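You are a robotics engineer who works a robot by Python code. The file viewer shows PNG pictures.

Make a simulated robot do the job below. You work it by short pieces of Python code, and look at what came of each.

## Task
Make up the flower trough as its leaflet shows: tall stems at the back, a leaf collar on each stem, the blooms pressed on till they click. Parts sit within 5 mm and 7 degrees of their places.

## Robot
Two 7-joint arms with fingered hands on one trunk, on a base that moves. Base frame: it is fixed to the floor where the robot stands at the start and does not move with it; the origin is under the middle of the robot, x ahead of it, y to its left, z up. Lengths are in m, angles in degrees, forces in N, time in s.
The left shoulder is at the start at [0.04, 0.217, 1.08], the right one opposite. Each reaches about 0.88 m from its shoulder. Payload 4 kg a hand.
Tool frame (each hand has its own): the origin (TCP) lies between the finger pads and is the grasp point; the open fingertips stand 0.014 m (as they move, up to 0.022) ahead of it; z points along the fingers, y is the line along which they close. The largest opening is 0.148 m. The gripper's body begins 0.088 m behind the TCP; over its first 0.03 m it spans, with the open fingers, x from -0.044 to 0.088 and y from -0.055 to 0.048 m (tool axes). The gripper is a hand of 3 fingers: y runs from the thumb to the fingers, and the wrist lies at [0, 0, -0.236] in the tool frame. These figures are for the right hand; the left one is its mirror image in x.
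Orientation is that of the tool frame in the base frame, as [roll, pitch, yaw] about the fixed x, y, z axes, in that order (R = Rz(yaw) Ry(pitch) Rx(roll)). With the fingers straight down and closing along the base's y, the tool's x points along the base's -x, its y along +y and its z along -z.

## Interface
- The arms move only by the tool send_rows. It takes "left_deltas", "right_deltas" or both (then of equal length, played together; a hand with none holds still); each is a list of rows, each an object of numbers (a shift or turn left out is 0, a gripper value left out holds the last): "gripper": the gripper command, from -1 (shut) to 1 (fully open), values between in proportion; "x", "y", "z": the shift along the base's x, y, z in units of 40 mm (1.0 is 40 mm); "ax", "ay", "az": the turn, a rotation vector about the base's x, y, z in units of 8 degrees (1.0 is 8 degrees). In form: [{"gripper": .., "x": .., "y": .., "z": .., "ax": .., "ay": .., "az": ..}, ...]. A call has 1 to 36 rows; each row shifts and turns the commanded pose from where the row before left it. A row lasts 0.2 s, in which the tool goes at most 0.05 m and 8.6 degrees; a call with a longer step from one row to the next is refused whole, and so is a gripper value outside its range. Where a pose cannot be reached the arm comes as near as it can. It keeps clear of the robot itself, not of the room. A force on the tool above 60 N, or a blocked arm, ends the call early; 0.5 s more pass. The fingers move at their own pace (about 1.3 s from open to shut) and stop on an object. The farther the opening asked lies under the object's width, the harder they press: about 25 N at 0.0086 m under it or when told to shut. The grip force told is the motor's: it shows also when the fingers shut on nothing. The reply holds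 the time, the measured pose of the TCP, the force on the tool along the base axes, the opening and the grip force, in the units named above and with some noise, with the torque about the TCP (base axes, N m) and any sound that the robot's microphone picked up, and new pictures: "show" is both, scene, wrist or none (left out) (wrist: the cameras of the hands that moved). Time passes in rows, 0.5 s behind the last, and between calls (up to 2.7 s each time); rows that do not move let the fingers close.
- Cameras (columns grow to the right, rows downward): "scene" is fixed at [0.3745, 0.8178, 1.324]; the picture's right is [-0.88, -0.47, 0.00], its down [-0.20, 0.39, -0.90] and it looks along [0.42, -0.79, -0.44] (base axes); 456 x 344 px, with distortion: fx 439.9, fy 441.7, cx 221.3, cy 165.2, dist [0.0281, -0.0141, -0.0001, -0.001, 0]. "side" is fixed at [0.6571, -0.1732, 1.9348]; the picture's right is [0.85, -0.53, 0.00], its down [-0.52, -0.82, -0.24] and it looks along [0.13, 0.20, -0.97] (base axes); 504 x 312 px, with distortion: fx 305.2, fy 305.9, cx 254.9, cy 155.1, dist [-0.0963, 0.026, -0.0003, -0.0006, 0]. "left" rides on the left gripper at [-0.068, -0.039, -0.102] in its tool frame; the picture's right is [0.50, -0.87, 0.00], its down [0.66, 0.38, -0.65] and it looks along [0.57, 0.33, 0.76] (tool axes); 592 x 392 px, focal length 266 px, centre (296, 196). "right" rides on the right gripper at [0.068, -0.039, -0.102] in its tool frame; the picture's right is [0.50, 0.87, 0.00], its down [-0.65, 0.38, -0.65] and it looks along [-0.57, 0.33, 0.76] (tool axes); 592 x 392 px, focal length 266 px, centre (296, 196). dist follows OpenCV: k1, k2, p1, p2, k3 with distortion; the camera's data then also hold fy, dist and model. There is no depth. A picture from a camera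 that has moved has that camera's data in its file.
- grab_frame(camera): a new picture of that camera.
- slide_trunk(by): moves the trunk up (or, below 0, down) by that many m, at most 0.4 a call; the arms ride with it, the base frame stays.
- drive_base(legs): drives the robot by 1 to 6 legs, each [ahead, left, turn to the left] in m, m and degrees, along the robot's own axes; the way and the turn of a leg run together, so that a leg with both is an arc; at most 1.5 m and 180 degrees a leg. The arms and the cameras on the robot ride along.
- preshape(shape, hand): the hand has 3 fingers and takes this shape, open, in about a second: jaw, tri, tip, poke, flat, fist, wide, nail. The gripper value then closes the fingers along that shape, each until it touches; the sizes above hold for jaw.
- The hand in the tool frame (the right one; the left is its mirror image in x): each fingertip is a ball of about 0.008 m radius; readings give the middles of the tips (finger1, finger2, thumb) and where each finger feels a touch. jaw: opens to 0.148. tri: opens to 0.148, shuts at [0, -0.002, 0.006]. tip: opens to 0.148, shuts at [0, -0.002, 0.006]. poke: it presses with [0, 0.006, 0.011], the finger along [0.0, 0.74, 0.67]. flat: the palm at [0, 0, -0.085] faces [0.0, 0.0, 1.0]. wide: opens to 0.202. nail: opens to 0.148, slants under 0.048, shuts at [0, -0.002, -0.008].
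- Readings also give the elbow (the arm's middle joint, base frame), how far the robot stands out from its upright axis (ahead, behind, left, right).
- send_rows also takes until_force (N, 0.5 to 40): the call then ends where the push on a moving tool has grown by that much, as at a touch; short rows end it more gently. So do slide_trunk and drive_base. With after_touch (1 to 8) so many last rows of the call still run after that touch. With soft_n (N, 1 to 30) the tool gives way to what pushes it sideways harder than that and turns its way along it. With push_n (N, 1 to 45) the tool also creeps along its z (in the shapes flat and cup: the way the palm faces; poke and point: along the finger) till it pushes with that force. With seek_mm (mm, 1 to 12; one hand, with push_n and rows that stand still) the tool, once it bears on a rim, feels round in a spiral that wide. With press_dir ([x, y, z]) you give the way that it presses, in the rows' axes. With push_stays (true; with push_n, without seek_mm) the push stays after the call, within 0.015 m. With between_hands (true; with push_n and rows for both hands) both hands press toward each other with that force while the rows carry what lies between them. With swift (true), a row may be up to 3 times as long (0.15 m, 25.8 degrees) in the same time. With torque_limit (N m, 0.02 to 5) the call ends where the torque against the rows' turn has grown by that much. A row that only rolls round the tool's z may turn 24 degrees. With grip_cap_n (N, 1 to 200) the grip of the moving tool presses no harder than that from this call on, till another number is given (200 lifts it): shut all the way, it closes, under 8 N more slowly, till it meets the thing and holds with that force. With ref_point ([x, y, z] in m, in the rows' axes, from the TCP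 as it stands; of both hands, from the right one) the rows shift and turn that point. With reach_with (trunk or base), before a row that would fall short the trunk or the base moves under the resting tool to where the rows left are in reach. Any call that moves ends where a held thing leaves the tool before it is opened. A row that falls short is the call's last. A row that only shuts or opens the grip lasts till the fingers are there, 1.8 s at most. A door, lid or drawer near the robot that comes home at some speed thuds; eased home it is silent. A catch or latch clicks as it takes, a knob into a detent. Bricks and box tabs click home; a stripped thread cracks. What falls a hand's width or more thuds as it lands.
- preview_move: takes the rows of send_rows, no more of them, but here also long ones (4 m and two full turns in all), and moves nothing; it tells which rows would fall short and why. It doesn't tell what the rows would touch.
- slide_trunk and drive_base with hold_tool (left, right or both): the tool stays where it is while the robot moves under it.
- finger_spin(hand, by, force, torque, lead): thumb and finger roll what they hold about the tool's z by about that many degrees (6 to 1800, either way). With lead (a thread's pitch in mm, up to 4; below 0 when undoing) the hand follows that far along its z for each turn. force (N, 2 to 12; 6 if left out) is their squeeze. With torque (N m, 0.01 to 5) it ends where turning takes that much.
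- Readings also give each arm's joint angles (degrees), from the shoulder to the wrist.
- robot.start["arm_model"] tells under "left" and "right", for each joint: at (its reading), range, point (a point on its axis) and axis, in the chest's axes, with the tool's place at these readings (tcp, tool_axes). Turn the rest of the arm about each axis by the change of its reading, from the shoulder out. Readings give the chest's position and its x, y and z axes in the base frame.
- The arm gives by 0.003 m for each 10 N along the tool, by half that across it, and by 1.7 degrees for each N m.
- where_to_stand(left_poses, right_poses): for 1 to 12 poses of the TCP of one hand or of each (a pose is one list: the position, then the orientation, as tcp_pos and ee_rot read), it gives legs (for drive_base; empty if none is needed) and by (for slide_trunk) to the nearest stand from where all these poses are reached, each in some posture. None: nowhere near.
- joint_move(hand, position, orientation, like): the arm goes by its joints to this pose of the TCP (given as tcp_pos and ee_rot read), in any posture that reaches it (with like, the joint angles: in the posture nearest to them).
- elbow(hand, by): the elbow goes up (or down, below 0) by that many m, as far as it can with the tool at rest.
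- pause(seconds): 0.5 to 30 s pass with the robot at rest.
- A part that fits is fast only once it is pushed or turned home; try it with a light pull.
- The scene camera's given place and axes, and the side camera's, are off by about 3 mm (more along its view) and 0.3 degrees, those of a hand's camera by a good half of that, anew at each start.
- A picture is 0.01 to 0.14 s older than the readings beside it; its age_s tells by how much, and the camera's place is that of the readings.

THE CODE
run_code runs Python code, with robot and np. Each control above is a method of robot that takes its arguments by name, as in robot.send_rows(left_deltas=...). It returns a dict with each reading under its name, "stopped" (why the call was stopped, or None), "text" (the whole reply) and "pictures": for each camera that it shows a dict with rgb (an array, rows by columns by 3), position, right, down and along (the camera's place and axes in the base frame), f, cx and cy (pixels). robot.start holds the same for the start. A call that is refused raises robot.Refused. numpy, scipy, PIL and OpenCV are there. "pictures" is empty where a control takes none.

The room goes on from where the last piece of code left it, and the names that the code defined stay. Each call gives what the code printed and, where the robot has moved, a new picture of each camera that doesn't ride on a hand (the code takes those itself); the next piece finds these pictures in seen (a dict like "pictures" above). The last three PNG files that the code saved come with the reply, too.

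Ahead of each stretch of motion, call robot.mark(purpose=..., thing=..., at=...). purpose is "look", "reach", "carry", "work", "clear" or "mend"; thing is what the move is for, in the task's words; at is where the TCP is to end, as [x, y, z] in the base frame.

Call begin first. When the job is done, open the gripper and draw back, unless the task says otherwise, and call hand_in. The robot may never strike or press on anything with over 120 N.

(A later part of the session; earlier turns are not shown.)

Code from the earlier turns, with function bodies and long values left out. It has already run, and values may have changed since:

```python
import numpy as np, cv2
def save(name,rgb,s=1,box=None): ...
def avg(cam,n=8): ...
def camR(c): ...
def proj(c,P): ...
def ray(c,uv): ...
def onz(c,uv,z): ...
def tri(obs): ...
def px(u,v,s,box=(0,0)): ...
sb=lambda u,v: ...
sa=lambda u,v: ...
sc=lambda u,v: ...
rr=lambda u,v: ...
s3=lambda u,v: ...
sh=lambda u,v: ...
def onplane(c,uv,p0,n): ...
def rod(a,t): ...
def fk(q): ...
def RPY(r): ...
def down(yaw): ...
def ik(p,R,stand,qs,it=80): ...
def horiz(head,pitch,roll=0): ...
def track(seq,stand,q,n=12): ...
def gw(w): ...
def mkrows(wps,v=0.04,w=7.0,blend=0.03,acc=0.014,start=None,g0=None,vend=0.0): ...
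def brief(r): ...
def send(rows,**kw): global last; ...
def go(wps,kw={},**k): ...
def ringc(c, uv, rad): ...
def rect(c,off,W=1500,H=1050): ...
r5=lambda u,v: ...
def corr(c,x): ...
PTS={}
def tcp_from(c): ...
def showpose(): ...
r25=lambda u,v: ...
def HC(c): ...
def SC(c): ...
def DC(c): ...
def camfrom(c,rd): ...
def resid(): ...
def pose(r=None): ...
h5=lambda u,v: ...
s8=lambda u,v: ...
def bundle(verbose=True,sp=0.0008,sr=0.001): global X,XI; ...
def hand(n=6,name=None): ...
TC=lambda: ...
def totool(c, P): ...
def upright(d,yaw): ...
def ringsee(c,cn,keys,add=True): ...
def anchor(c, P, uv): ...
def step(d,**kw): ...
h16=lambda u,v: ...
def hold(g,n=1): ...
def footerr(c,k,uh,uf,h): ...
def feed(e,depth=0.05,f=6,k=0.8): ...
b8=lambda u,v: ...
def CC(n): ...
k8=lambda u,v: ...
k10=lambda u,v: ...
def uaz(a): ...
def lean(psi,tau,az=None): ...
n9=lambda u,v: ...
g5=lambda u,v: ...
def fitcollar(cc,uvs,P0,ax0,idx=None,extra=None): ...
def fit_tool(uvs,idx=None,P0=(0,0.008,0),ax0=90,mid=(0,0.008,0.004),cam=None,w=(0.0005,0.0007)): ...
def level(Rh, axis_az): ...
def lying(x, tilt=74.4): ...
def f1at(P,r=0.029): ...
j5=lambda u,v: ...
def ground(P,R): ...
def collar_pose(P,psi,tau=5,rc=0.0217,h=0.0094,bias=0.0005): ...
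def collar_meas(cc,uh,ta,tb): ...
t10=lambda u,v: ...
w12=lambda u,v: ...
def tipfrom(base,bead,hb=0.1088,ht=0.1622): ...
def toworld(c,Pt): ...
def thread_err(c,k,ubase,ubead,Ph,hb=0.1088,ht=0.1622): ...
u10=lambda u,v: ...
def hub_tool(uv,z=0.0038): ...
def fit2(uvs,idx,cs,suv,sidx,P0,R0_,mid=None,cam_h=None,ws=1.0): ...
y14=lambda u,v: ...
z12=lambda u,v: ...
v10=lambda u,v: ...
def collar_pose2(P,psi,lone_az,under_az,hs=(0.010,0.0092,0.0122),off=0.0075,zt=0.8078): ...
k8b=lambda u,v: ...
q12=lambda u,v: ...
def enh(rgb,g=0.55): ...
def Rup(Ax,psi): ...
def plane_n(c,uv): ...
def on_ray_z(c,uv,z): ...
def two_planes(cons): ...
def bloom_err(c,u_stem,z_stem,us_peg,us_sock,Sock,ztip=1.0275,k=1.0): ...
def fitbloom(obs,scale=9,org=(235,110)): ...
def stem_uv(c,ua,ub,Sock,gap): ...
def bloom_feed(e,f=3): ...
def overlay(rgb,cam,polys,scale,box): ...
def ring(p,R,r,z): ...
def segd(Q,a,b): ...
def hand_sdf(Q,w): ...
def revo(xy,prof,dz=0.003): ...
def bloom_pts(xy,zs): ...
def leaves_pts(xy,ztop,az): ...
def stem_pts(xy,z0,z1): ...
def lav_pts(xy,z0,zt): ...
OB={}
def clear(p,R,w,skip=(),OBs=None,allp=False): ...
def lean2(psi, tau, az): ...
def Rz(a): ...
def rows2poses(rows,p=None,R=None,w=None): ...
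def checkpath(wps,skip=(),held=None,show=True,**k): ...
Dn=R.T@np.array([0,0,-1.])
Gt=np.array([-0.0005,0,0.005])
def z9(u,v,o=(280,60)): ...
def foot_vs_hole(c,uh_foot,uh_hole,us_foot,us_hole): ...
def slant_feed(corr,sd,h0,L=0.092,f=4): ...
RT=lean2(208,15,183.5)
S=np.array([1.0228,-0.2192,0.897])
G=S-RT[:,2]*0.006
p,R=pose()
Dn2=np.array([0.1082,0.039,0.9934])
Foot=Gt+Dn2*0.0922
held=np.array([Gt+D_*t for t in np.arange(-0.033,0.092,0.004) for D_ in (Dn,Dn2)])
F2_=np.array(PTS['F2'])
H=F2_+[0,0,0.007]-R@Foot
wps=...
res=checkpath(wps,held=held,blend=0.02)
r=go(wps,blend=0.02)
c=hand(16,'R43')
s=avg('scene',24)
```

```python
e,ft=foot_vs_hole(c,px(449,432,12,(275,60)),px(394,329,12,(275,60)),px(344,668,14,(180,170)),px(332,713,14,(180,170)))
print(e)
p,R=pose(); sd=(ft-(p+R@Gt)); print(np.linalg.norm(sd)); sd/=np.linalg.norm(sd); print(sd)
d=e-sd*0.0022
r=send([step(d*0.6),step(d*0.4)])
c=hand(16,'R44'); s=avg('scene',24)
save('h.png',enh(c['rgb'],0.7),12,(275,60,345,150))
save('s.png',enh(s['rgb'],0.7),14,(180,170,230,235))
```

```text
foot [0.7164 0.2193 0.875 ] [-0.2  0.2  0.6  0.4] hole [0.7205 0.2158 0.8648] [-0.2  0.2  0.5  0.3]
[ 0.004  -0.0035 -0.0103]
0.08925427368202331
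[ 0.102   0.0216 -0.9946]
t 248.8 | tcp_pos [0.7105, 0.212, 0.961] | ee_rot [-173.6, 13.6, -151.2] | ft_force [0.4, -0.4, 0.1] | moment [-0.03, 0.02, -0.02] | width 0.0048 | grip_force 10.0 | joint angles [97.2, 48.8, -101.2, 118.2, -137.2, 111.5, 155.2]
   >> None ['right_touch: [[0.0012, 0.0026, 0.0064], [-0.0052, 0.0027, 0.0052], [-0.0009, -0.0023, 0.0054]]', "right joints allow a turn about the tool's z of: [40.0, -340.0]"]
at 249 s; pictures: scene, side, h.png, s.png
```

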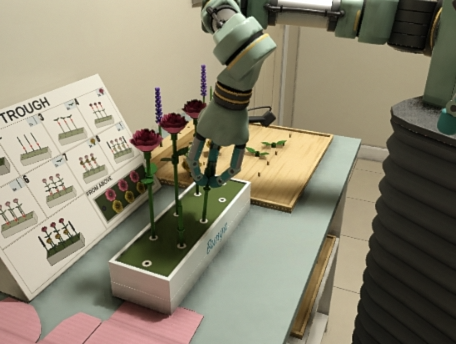

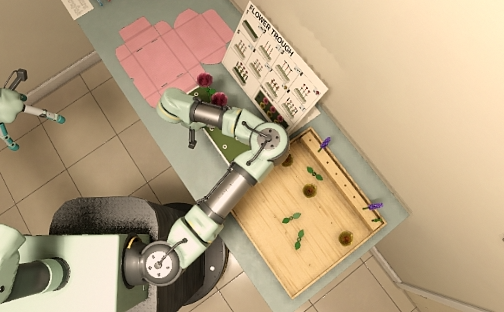

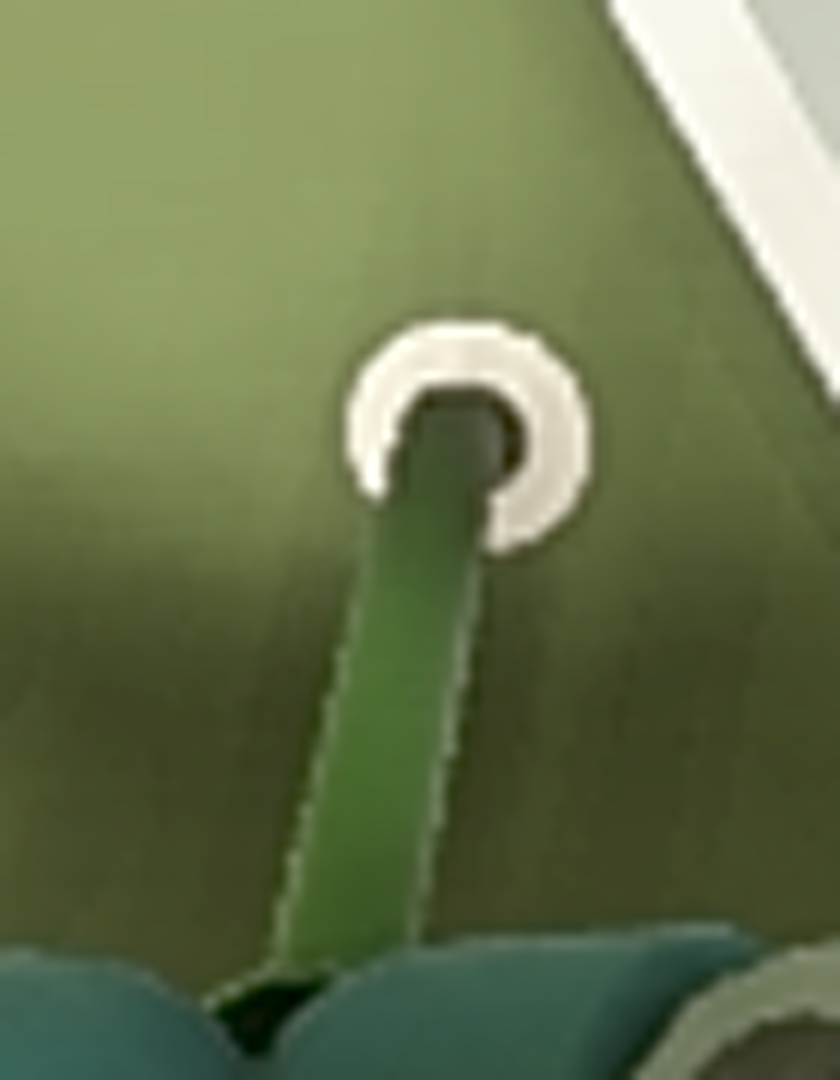

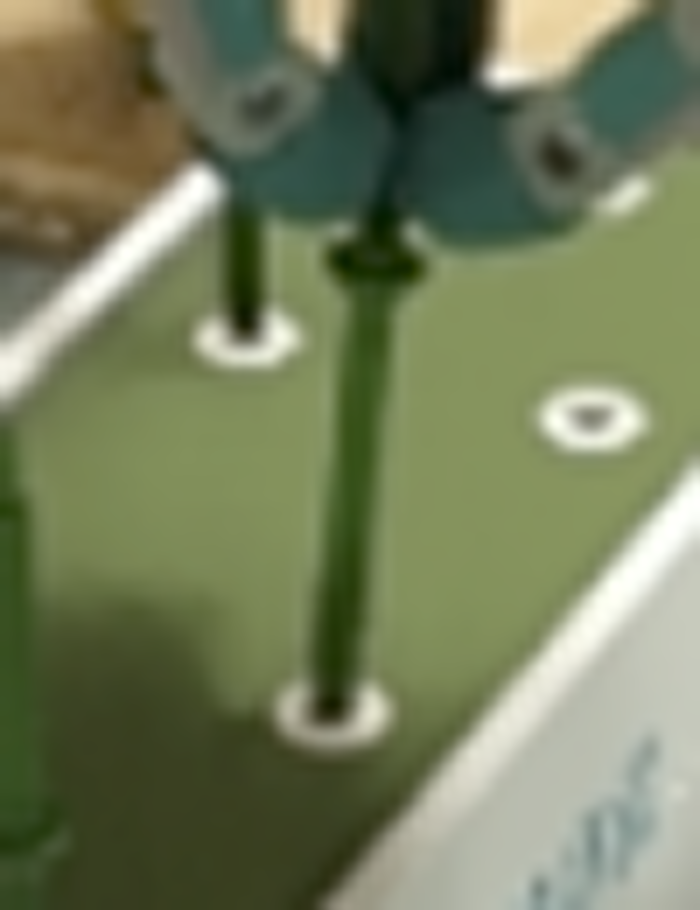

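```python
def corr_px(c,uf,uh,sd,h0,zh=0.8653):
    F_=on_ray_z(c,np.ravel(uf),zh+h0); Hh=on_ray_z(c,np.ravel(uh),zh)
    e=Hh-(F_+sd*h0/abs(sd[2])); e[2]=0; return e
cr=corr_px(c,px(449,435,12,(275,60)),px(468,438,12,(275,60)),sd,0.0018); print(cr)
p0,R=pose()
robot.mark(purpose='work',thing='short stem',at=(p0+[0.009,0.002,-0.037]).tolist())
r=slant_feed(cr*0.9,sd,0.002,L=0.0905)
print(pose()[0]-p0)
c=hand(8); s=avg('scene',12)
save('h.png',enh(c['rgb'],0.7),5,(220,50,400,260))
save('s.png',enh(s['rgb'],0.7),5,(100,70,290,290))
```

```text
[-0.0004  0.0014  0.    ]
t 252.2 | tcp_pos [0.7212, 0.2163, 0.9256] | ee_rot [-173.7, 13.4, -151.3] | ft_force [-1.0, -0.3, 2.1] | moment [-0.05, 0.03, -0.03] | width 0.0039 | grip_force 9.8 | joint angles [92.5, 48.7, -102.5, 115.6, -139.7, 106.8, 156.4]
   >> stopped in row 14 (right hand): the force on the tool changed by as much as was asked; the commanded pose now lies on the row's line, as far along as the tool got ['right_touch: [[0.0027, 0.0022, 0.0073], [-0.0045, 0.0029, 0.0043], [-0.0006, -0.0021, 0.0051]]', "right joints allow a turn about the tool's z of: [30.0, -350.0]", "stopped in row 14 (right hand): the force on the tool changed by as much as was asked; the commanded pose now lies on the row's line, as far along as the tool got"]
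[ 0.0107  0.0043 -0.0354]
at 252 s; pictures: scene, side, h.png, s.png
```

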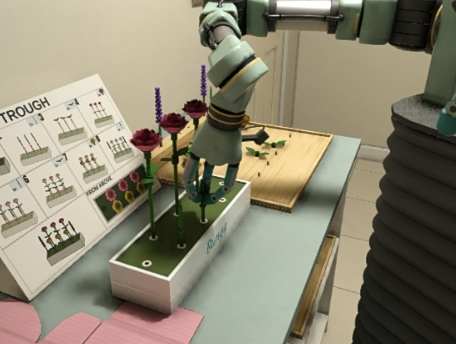

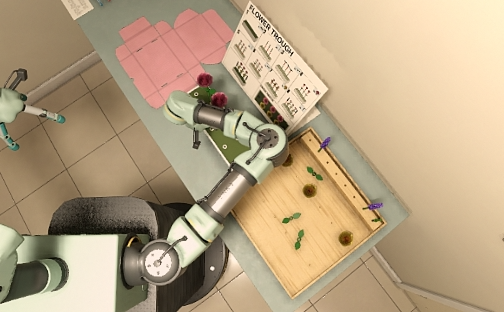

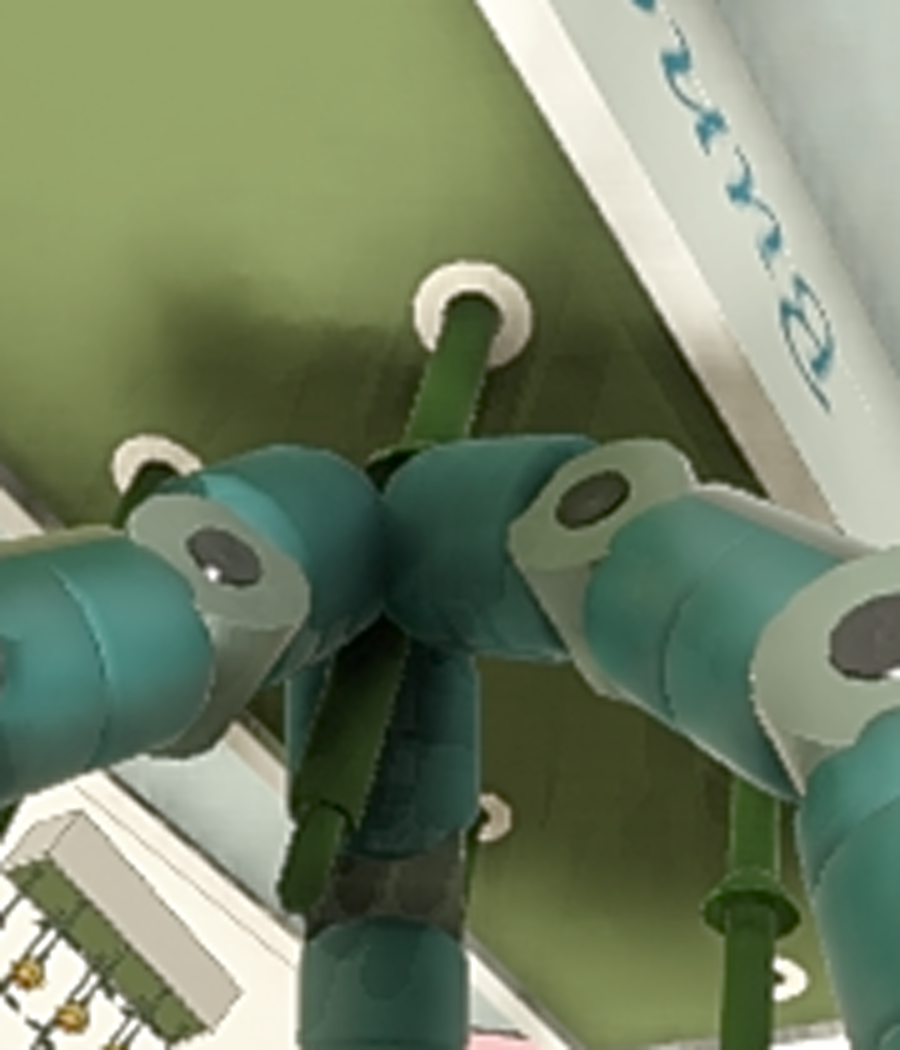

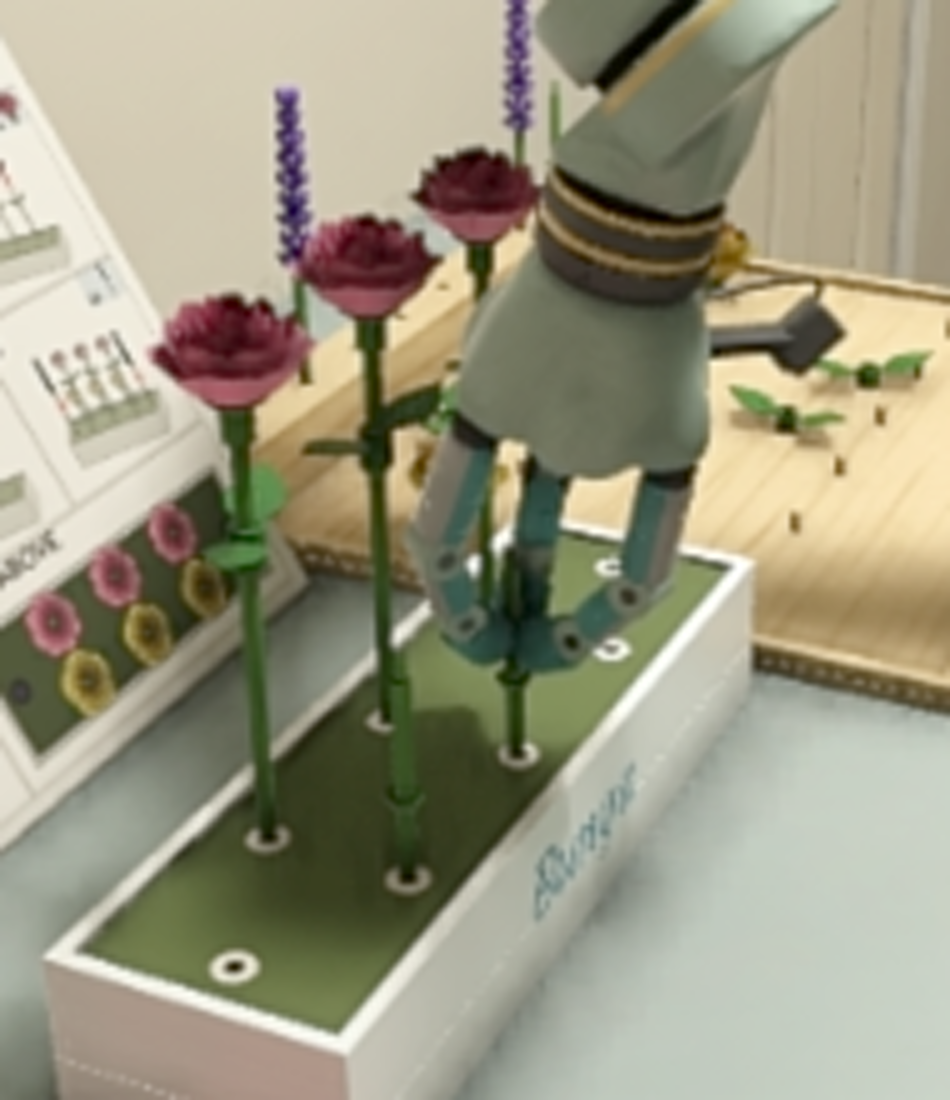

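```python
p,R=pose()
OB['stemF2']=stem_pts(PTS['F2'],0.865,0.954)
robot.mark(purpose='clear',thing='short stem',at=(p+[-0.003,0,0.055]).tolist())
r=send(hold(gw(0.026)))
RT=lean2(211,15,183.5); RK=Rz(72)@RT
S=np.array([1.0318,-0.3748,0.897]); G=S-RK[:,2]*0.006
wps=[(p+[-0.001,0,0.06],R,None,0.02),((0.704,0.16,0.99),RT,None),((0.71,0.07,0.99),RT,None),((0.83,-0.12,0.99),Rz(25)@RT,None),((0.95,-0.37,0.985),Rz(66)@RT,gw(0.024)),(G+[0,0,0.065],RK,gw(0.024),0.025),(G,RK,gw(0.024),0.015)]
res=checkpath(wps,blend=0.02); print([x[1][0] for x in res])
```

```text
t 253.4 | tcp_pos [0.7198, 0.2146, 0.9265] | ee_rot [-173.7, 13.5, -151.3] | ft_force [0.0, -1.0, -0.1] | moment [0.03, 0.01, 0.0] | width 0.0275 | grip_force 0.1 | joint angles [92.4, 48.8, -102.6, 115.8, -139.8, 106.8, 156.5]
   >> None ['right_mean force: [-0.2, -0.05, 0.51]', "right joints allow a turn about the tool's z of: [30.0, -350.0]"]
29 rows; worst: [([1.031, -0.376, 0.94], (6.2, 'S3', 'f1'), 999), ([1.031, -0.376, 0.925], (6.2, 'S3', 'f1'), 999), ([1.031, -0.376, 0.911], (6.2, 'S3', 'f1'), 999)]
right hand would fall short: row 26 (row 26: the arm is stretched; short by 0.008 m and 0.0 degrees; no clear posture reaches the last pose from here; it does with the base -0.071 m ahead and -0.071 to the left; it does with the tool turned by [-8.0, -12.0, -4.0] degrees about the base axes; with re
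[7.9, 7.9, 8.0, 14.4, 17.0, 23.9, 24.7, 22.4, 29.2, 47.6, 75.7, 103.6, 135.5, 125.3, 121.9, 121.9, 94.5, 65.2, 43.4, 37.9, 36.2, 28.1, 26.0, 19.1, 10.1, 6.2, 6.2, 6.2, 6.2]
at 254 s; pictures: scene, side
```

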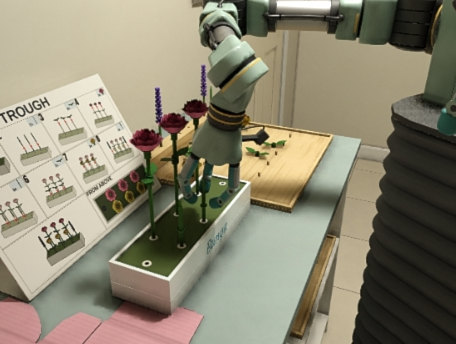

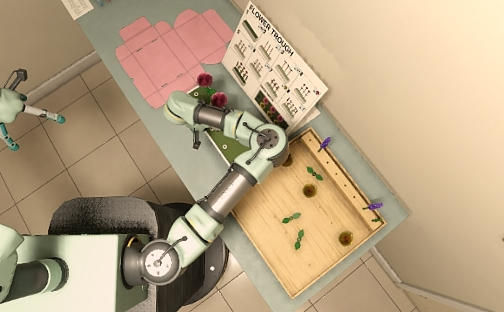

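```python
print(robot.preview_move(right_deltas=mkrows(wps,blend=0.02))['text'])
def wps_for(RK):
    G=S-RK[:,2]*0.006
    return [(p+[-0.001,0,0.06],R,None,0.02),((0.704,0.16,0.99),RT,None),((0.71,0.07,0.99),RT,None),((0.83,-0.12,0.99),Rz(25)@RT,None),((0.95,-0.37,0.985),RK,gw(0.024)),(G+[0,0,0.065],RK,gw(0.024),0.025),(G,RK,gw(0.024),0.015)]
for psi,tau,az in ((280,10,240),(275,10,235),(280,12,235),(275,14,230),(285,8,245),(275,15,240),(280,15,228)):
    RK=lean2(psi,tau,az)
    cl=min(clear(S+[0,0,dz]-RK[:,2]*0.006,RK,0.024,skip=('S3',)) for dz in (0,0.02,0.04,0.06,0.08))
    print(psi,tau,az,cl,robot.preview_move(right_deltas=mkrows(wps_for(RK),blend=0.02))['text'][:110])
```

```text
right hand would fall short: row 26 (row 26: the arm is stretched; short by 0.008 m and 0.0 degrees; no clear posture reaches the last pose from here; it does with the base -0.071 m ahead and -0.071 to the left; it does with the tool turned by [-8.0, -12.0, -4.0] degrees about the base axes; with reach_with the robot looks for a place from which the rows are in reach)
right fingertips at the last pose, as now bent (base frame): [[1.027, -0.393, 0.89], [1.018, -0.358, 0.898], [1.053, -0.369, 0.899]]
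280 10 240 (12.1, 'V2', 'palm') every row is in reach
right fingertips at the last pose, as now bent (base frame): [[1.025, -0.393, 0.892], [1
275 10 235 (10.7, 'V2', 'f2') every row is in reach
right fingertips at the last pose, as now bent (base frame): [[1.024, -0.393, 0.892], [1
280 12 235 (13.8, 'V2', 'f2') every row is in reach
right fingertips at the last pose, as now bent (base frame): [[1.025, -0.393, 0.891], [1
275 14 230 (11.6, 'V2', 'f2') every row is in reach
right fingertips at the last pose, as now bent (base frame): [[1.023, -0.393, 0.89], [1.
285 8 245 (9.2, 'V2', 'palm') every row is in reach
right fingertips at the last pose, as now bent (base frame): [[1.027, -0.395, 0.892], [1
275 15 240 (12.0, 'V2', 'f2') every row is in reach
right fingertips at the last pose, as now bent (base frame): [[1.024, -0.392, 0.89], [1.
280 15 228 (14.4, 'V2', 'f2') every row is in reach
right fingertips at the last pose, as now bent (base frame): [[1.025, -0.393, 0.89], [1.
at 254 s; pictures: scene, side
```

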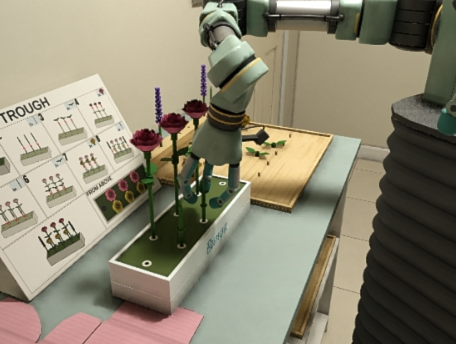

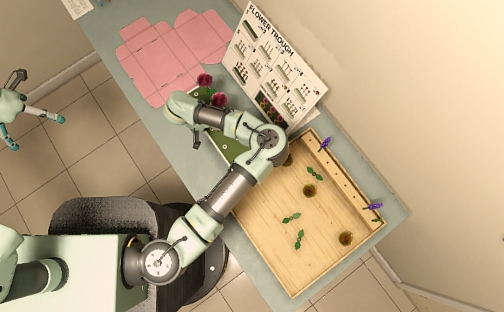

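```python
RK=lean2(278,13,236); wps=wps_for(RK); G=wps[-1][0]
res=checkpath(wps,blend=0.02); print([x[1][0] for x in res])
robot.mark(purpose='reach',thing='short stem',at=G.tolist())
r=go(wps,blend=0.02)
c=hand(12,'R45')
save('h.png',c['rgb'],2)
p,R=pose()
print(proj(c,[S,[S[0],S[1],0.849],[S[0],S[1],0.876],[S[0],S[1],0.931]])*2)
```

```text
29 rows; worst: [([1.031, -0.376, 0.925], (6.5, 'S3', 'f1'), 999), ([1.031, -0.376, 0.911], (6.5, 'S3', 'f1'), 999), ([1.031, -0.376, 0.94], (6.6, 'S3', 'f1'), 999)]
every row is in reach
right fingertips at the last pose, as now bent (base frame): [[1.025, -0.393, 0.891], [1.019, -0.357, 0.897], [1.053, -0.371, 0.9]]
[7.9, 7.9, 8.0, 14.4, 17.0, 23.9, 24.7, 22.4, 29.2, 47.5, 75.6, 103.4, 135.6, 125.5, 122.0, 122.1, 96.2, 67.0, 44.9, 38.9, 36.0, 28.7, 27.2, 16.8, 10.8, 6.6, 6.5, 6.5, 6.6]
t 260.9 | tcp_pos [1.0315, -0.3734, 0.9026] | ee_rot [-170.9, 9.8, -81.1] | ft_force [-0.1, -0.5, 0.0] | moment [0.02, 0.02, -0.01] | width 0.0237 | grip_force 0.1 | joint angles [102.4, 104.0, -114.3, 37.3, -95.6, 88.3, -43.5]
   >> None ["right joints allow a turn about the tool's z of: [220.0, -130.0]"]
[[598.2328 343.1867]
 [630.9716 245.9603]
 [614.3896 295.2047]
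 [562.8459 448.2772]]
at 261 s; pictures: scene, side, h.png
```

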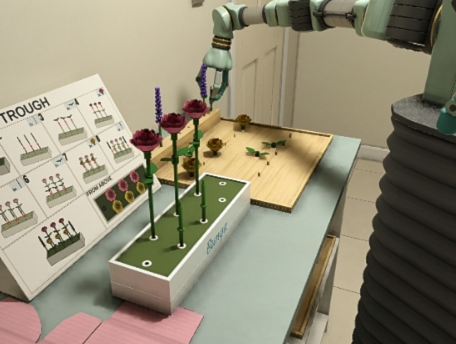

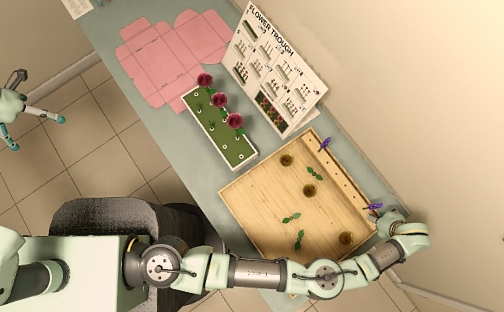

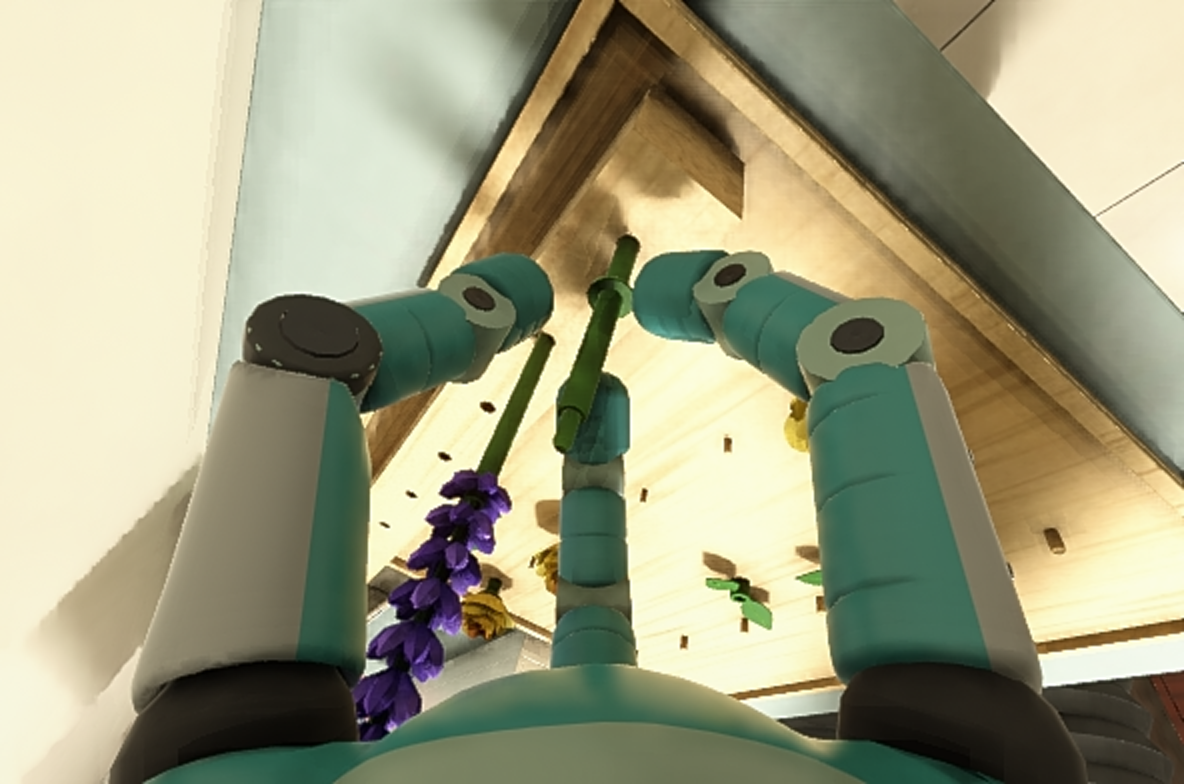

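```python
r=send(hold(-1),grip_cap_n=10)
print(r['right_fingertips'],r['right_touch'])
assert 0.002<r['right_width']<0.009
p,R=pose()
Dn=R.T@np.array([0,0,-1.]); Dn2=Dn*np.array([0.58,0.58,1]); Dn2/=np.linalg.norm(Dn2); print(Dn,Dn2)
Foot=Gt+Dn2*0.090
held=np.array([Gt+D_*t for t in np.arange(-0.033,0.092,0.004) for D_ in (Dn,Dn2)])
del OB['S3']
RT=lean2(216,15,181)
F3_=np.array(PTS['F3']); H=F3_+[0,0,0.007]-RT@Foot; print(H)
wps=[(p+[0,0,0.075],R,None,0.016),((0.95,-0.365,0.99),Rz(-8)@R,None),((0.83,-0.12,0.99),Rz(25)@RT,None),((0.725,0.055,0.985),RT,None,0.03),(H+[-0.002,-0.02,0.012],RT,None,0.025),(H,RT,None,0.012)]
res=checkpath(wps,held=held,blend=0.02); print([x[1][0] for x in res])
```

```text
t 262.4 | tcp_pos [1.0314, -0.3737, 0.9022] | ee_rot [-170.9, 9.7, -81.2] | ft_force [-0.5, -0.7, -0.3] | moment [-0.01, 0.01, 0.02] | width 0.0032 | grip_force 7.2 | joint angles [102.4, 104.1, -114.3, 37.5, -95.7, 88.2, -43.4]
   >> None ['right_mean force: [-0.1, -0.22, 0.44]', 'right_touch: [[0.0029, 0.0022, 0.0068], [-0.0045, 0.0009, 0.0048], [-0.0016, -0.0026, 0.005]]', "right joints allow a turn about the tool's z of: [220.0, -130.0]"]
[[0.0065, 0.0044, 0.0055], [-0.0081, 0.0049, 0.0062], [0.0005, -0.0092, 0.0055]] [[0.0029, 0.0022, 0.0068], [-0.0045, 0.0009, 0.0048], [-0.0016, -0.0026, 0.005]]
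[0.1685 0.1559 0.9733] [0.0995 0.092  0.9908]
[0.7138 0.1288 0.9663]
27 rows; worst: [([1.031, -0.374, 0.911], (14.2, 'V2', 'f2'), 39), ([1.031, -0.374, 0.926], (14.2, 'V2', 'f2'), 39), ([1.031, -0.374, 0.942], (14.2, 'V2', 'f2'), 38)]
held worst [([1.016, -0.372, 0.979], (18.8, 'V2', 'f2'), 34), ([1.028, -0.373, 0.97], (15.5, 'V2', 'f2'), 35)]
every row is in reach
right fingertips at the last pose, as now bent (base frame): [[0.708, 0.127, 0.958], [0.72, 0.137, 0.961], [0.72, 0.121, 0.961]]
[14.2, 14.2, 14.2, 14.3, 15.5, 18.8, 28.3, 37.4, 45.0, 55.4, 78.9, 108.7, 122.5, 123.0, 128.2, 138.3, 120.3, 96.7, 75.9, 56.8, 39.6, 28.7, 25.2, 25.8, 30.6, 26.8, 24.0]
at 262 s; pictures: scene, side
```

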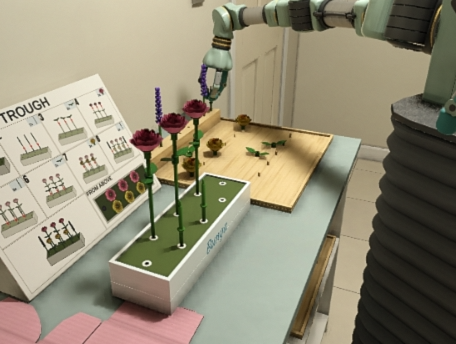

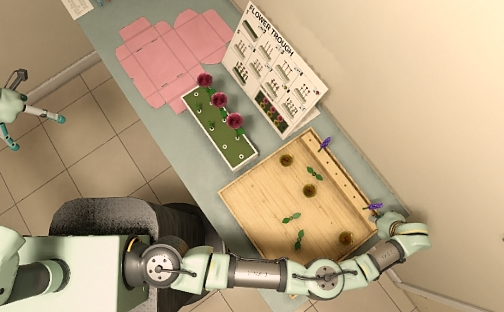

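```python
robot.mark(purpose='carry',thing='short stem',at=(H+[0.013,0,-0.042]).tolist())
r=go(wps,blend=0.02)
c=hand(16,'R46'); s=avg('scene',24)
save('h.png',enh(c['rgb'],0.7),12,(275,55,345,145))
save('s.png',enh(s['rgb'],0.7),14,(198,150,248,215))
```

```text
t 268.9 | tcp_pos [0.7144, 0.1293, 0.9669] | ee_rot [-171.2, 12.2, -143.1] | ft_force [0.4, 0.8, -0.2] | moment [0.02, 0.0, 0.0] | width 0.0025 | grip_force 7.2 | joint angles [100.6, 60.4, -103.9, 132.4, -138.2, 113.4, 148.5]
   >> None ['right_touch: [[0.0023, 0.0009, 0.0067], [-0.0043, 0.001, 0.005], [0.0005, -0.0033, 0.005]]', "right joints allow a turn about the tool's z of: [50.0, -340.0]"]
at 269 s; pictures: scene, side, h.png, s.png
```

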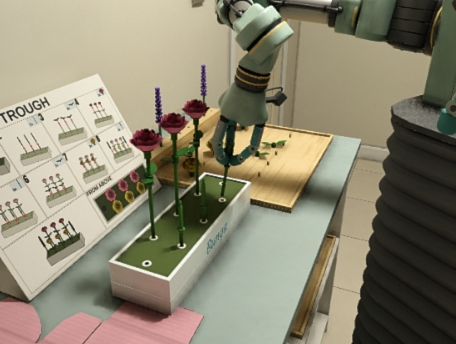

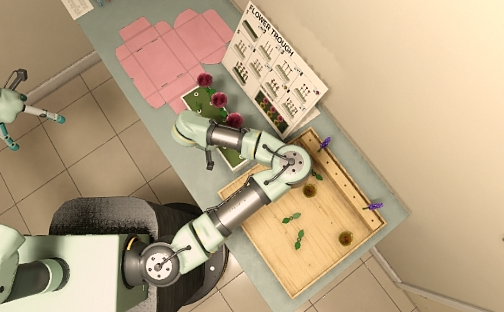

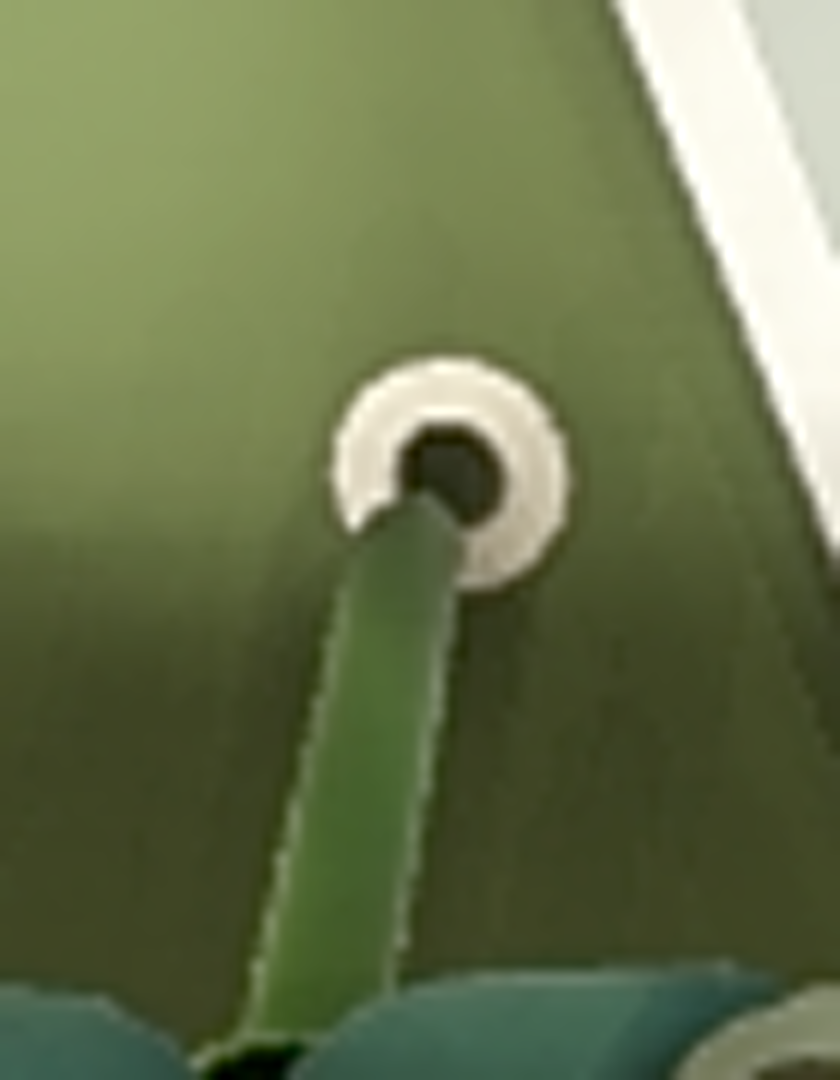

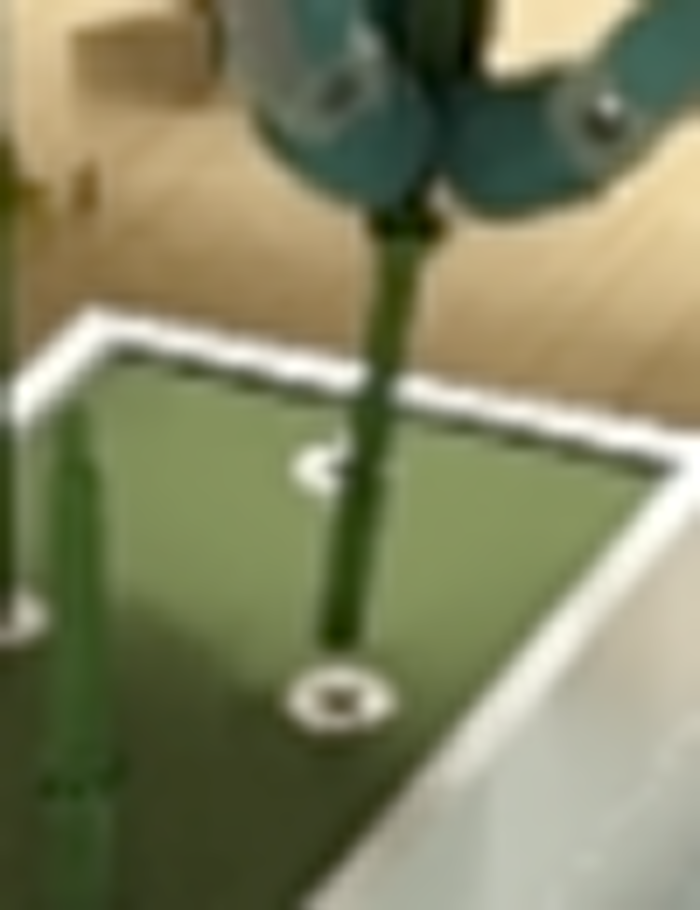

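```python
e,ft=foot_vs_hole(c,px(409,545,12,(275,55)),px(451,474,12,(275,55)),px(339,638,14,(198,150)),px(341,700,14,(198,150)))
print(e)
p,R=pose(); sd=(ft-(p+R@Gt)); print(np.linalg.norm(sd)); sd/=np.linalg.norm(sd); print(sd)
d=e-sd*0.0022
r=send([step(d*0.6),step(d*0.4)])
c=hand(16,'R47'); s=avg('scene',24)
save('h.png',enh(c['rgb'],0.7),12,(275,55,345,145))
save('s.png',enh(s['rgb'],0.7),14,(198,150,248,215))
```

```text
foot [0.7282 0.1301 0.8749] [ 0.1 -0.1 -0.4 -0.2] hole [0.7276 0.1305 0.8649] [ 0.1 -0.1 -0.4 -0.2]
[-0.0006  0.0004 -0.0099]
0.08813785935959247
[ 0.1372  0.0054 -0.9905]
t 269.8 | tcp_pos [0.7145, 0.1278, 0.958] | ee_rot [-171.2, 12.2, -143.1] | ft_force [-0.5, -0.6, 0.2] | moment [0.01, 0.02, -0.02] | width 0.0025 | grip_force 6.9 | joint angles [99.2, 60.4, -104.2, 132.5, -139.2, 112.6, 149.3]
   >> None ['right_touch: [[0.0017, 0.001, 0.0057], [-0.004, 0.0011, 0.005], [0.0001, -0.0028, 0.0053]]', "right joints allow a turn about the tool's z of: [40.0, -340.0]"]
at 270 s; pictures: scene, side, h.png, s.png
```

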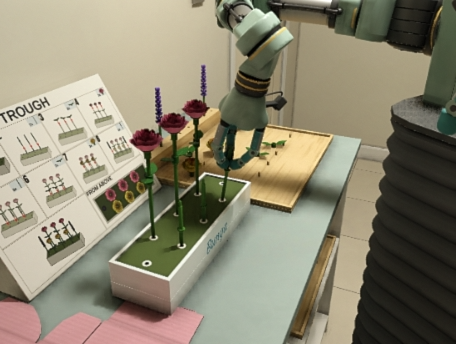

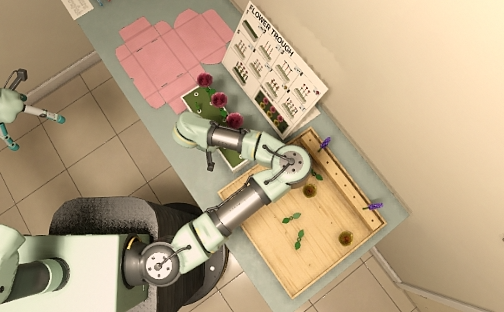

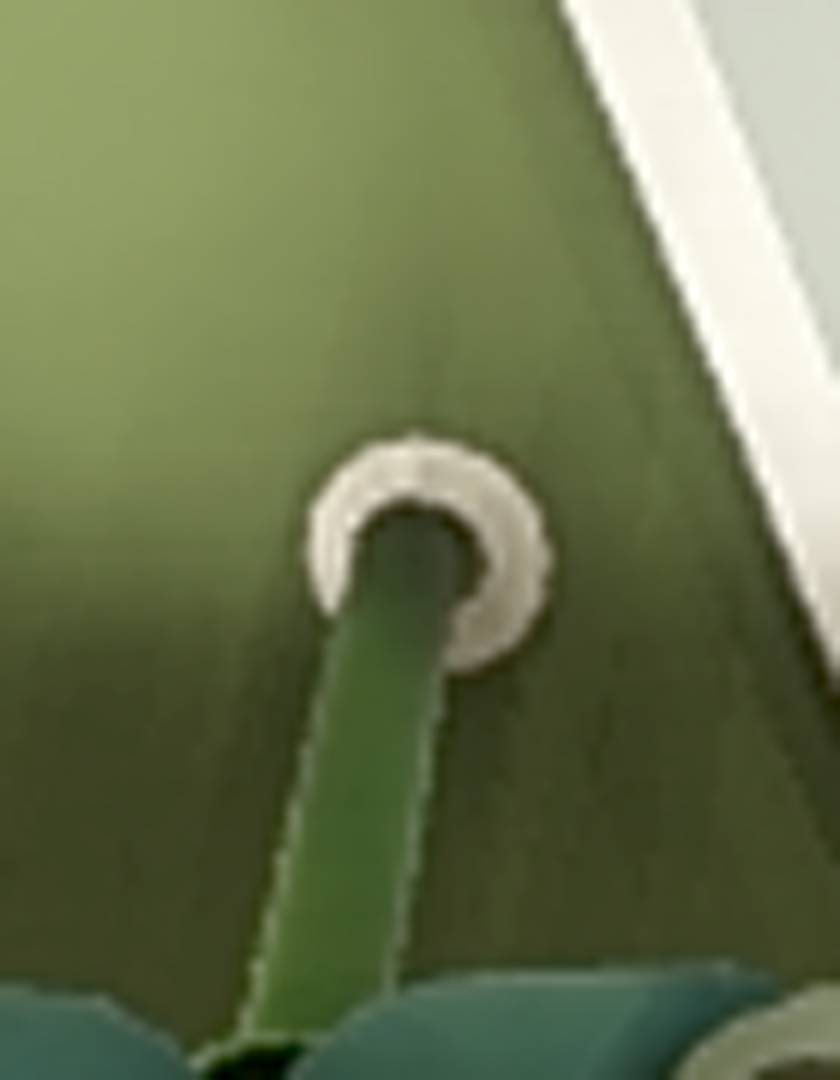

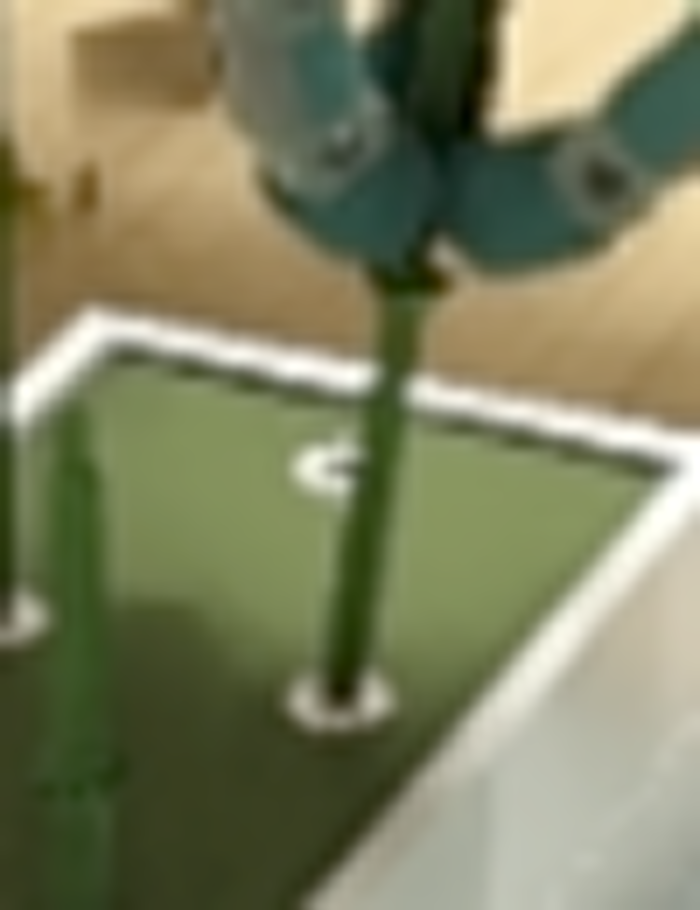

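```python
cr=corr_px(c,px(409,546,12,(275,55)),px(429,556,12,(275,55)),sd,0.0013); print(cr)
p0,R=pose()
robot.mark(purpose='work',thing='short stem',at=(p0+[0.012,0.002,-0.036]).tolist())
r=slant_feed(cr*0.9,sd,0.0015,L=0.089)
print(pose()[0]-p0)
c=hand(8); s=avg('scene',12)
save('h.png',enh(c['rgb'],0.7),5,(220,50,400,260))
save('s.png',enh(s['rgb'],0.7),5,(100,70,290,290))
```

```text
[-0.0006  0.0015  0.    ]
t 273.2 | tcp_pos [0.7261, 0.131, 0.9227] | ee_rot [-171.2, 12.1, -143.1] | ft_force [-0.3, 0.2, 0.7] | moment [-0.03, 0.02, 0.01] | width 0.0029 | grip_force 8.5 | joint angles [93.7, 60.9, -105.0, 129.8, -142.7, 108.3, 149.7]
   >> stopped in row 14 (right hand): the force on the tool changed by as much as was asked; the commanded pose now lies on the row's line, as far along as the tool got ['right_touch: [[0.0021, 0.0015, 0.0076], [-0.0053, 0.0023, 0.0053], [-0.0014, -0.0031, 0.0046]]', "right joints allow a turn about the tool's z of: [40.0, -340.0]", "stopped in row 14 (right hand): the force on the tool changed by as much as was asked; the commanded pose now lies on the row's line, as far along as the tool got"]
[ 0.0116  0.0032 -0.0353]
at 273 s; pictures: scene, side, h.png, s.png
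```

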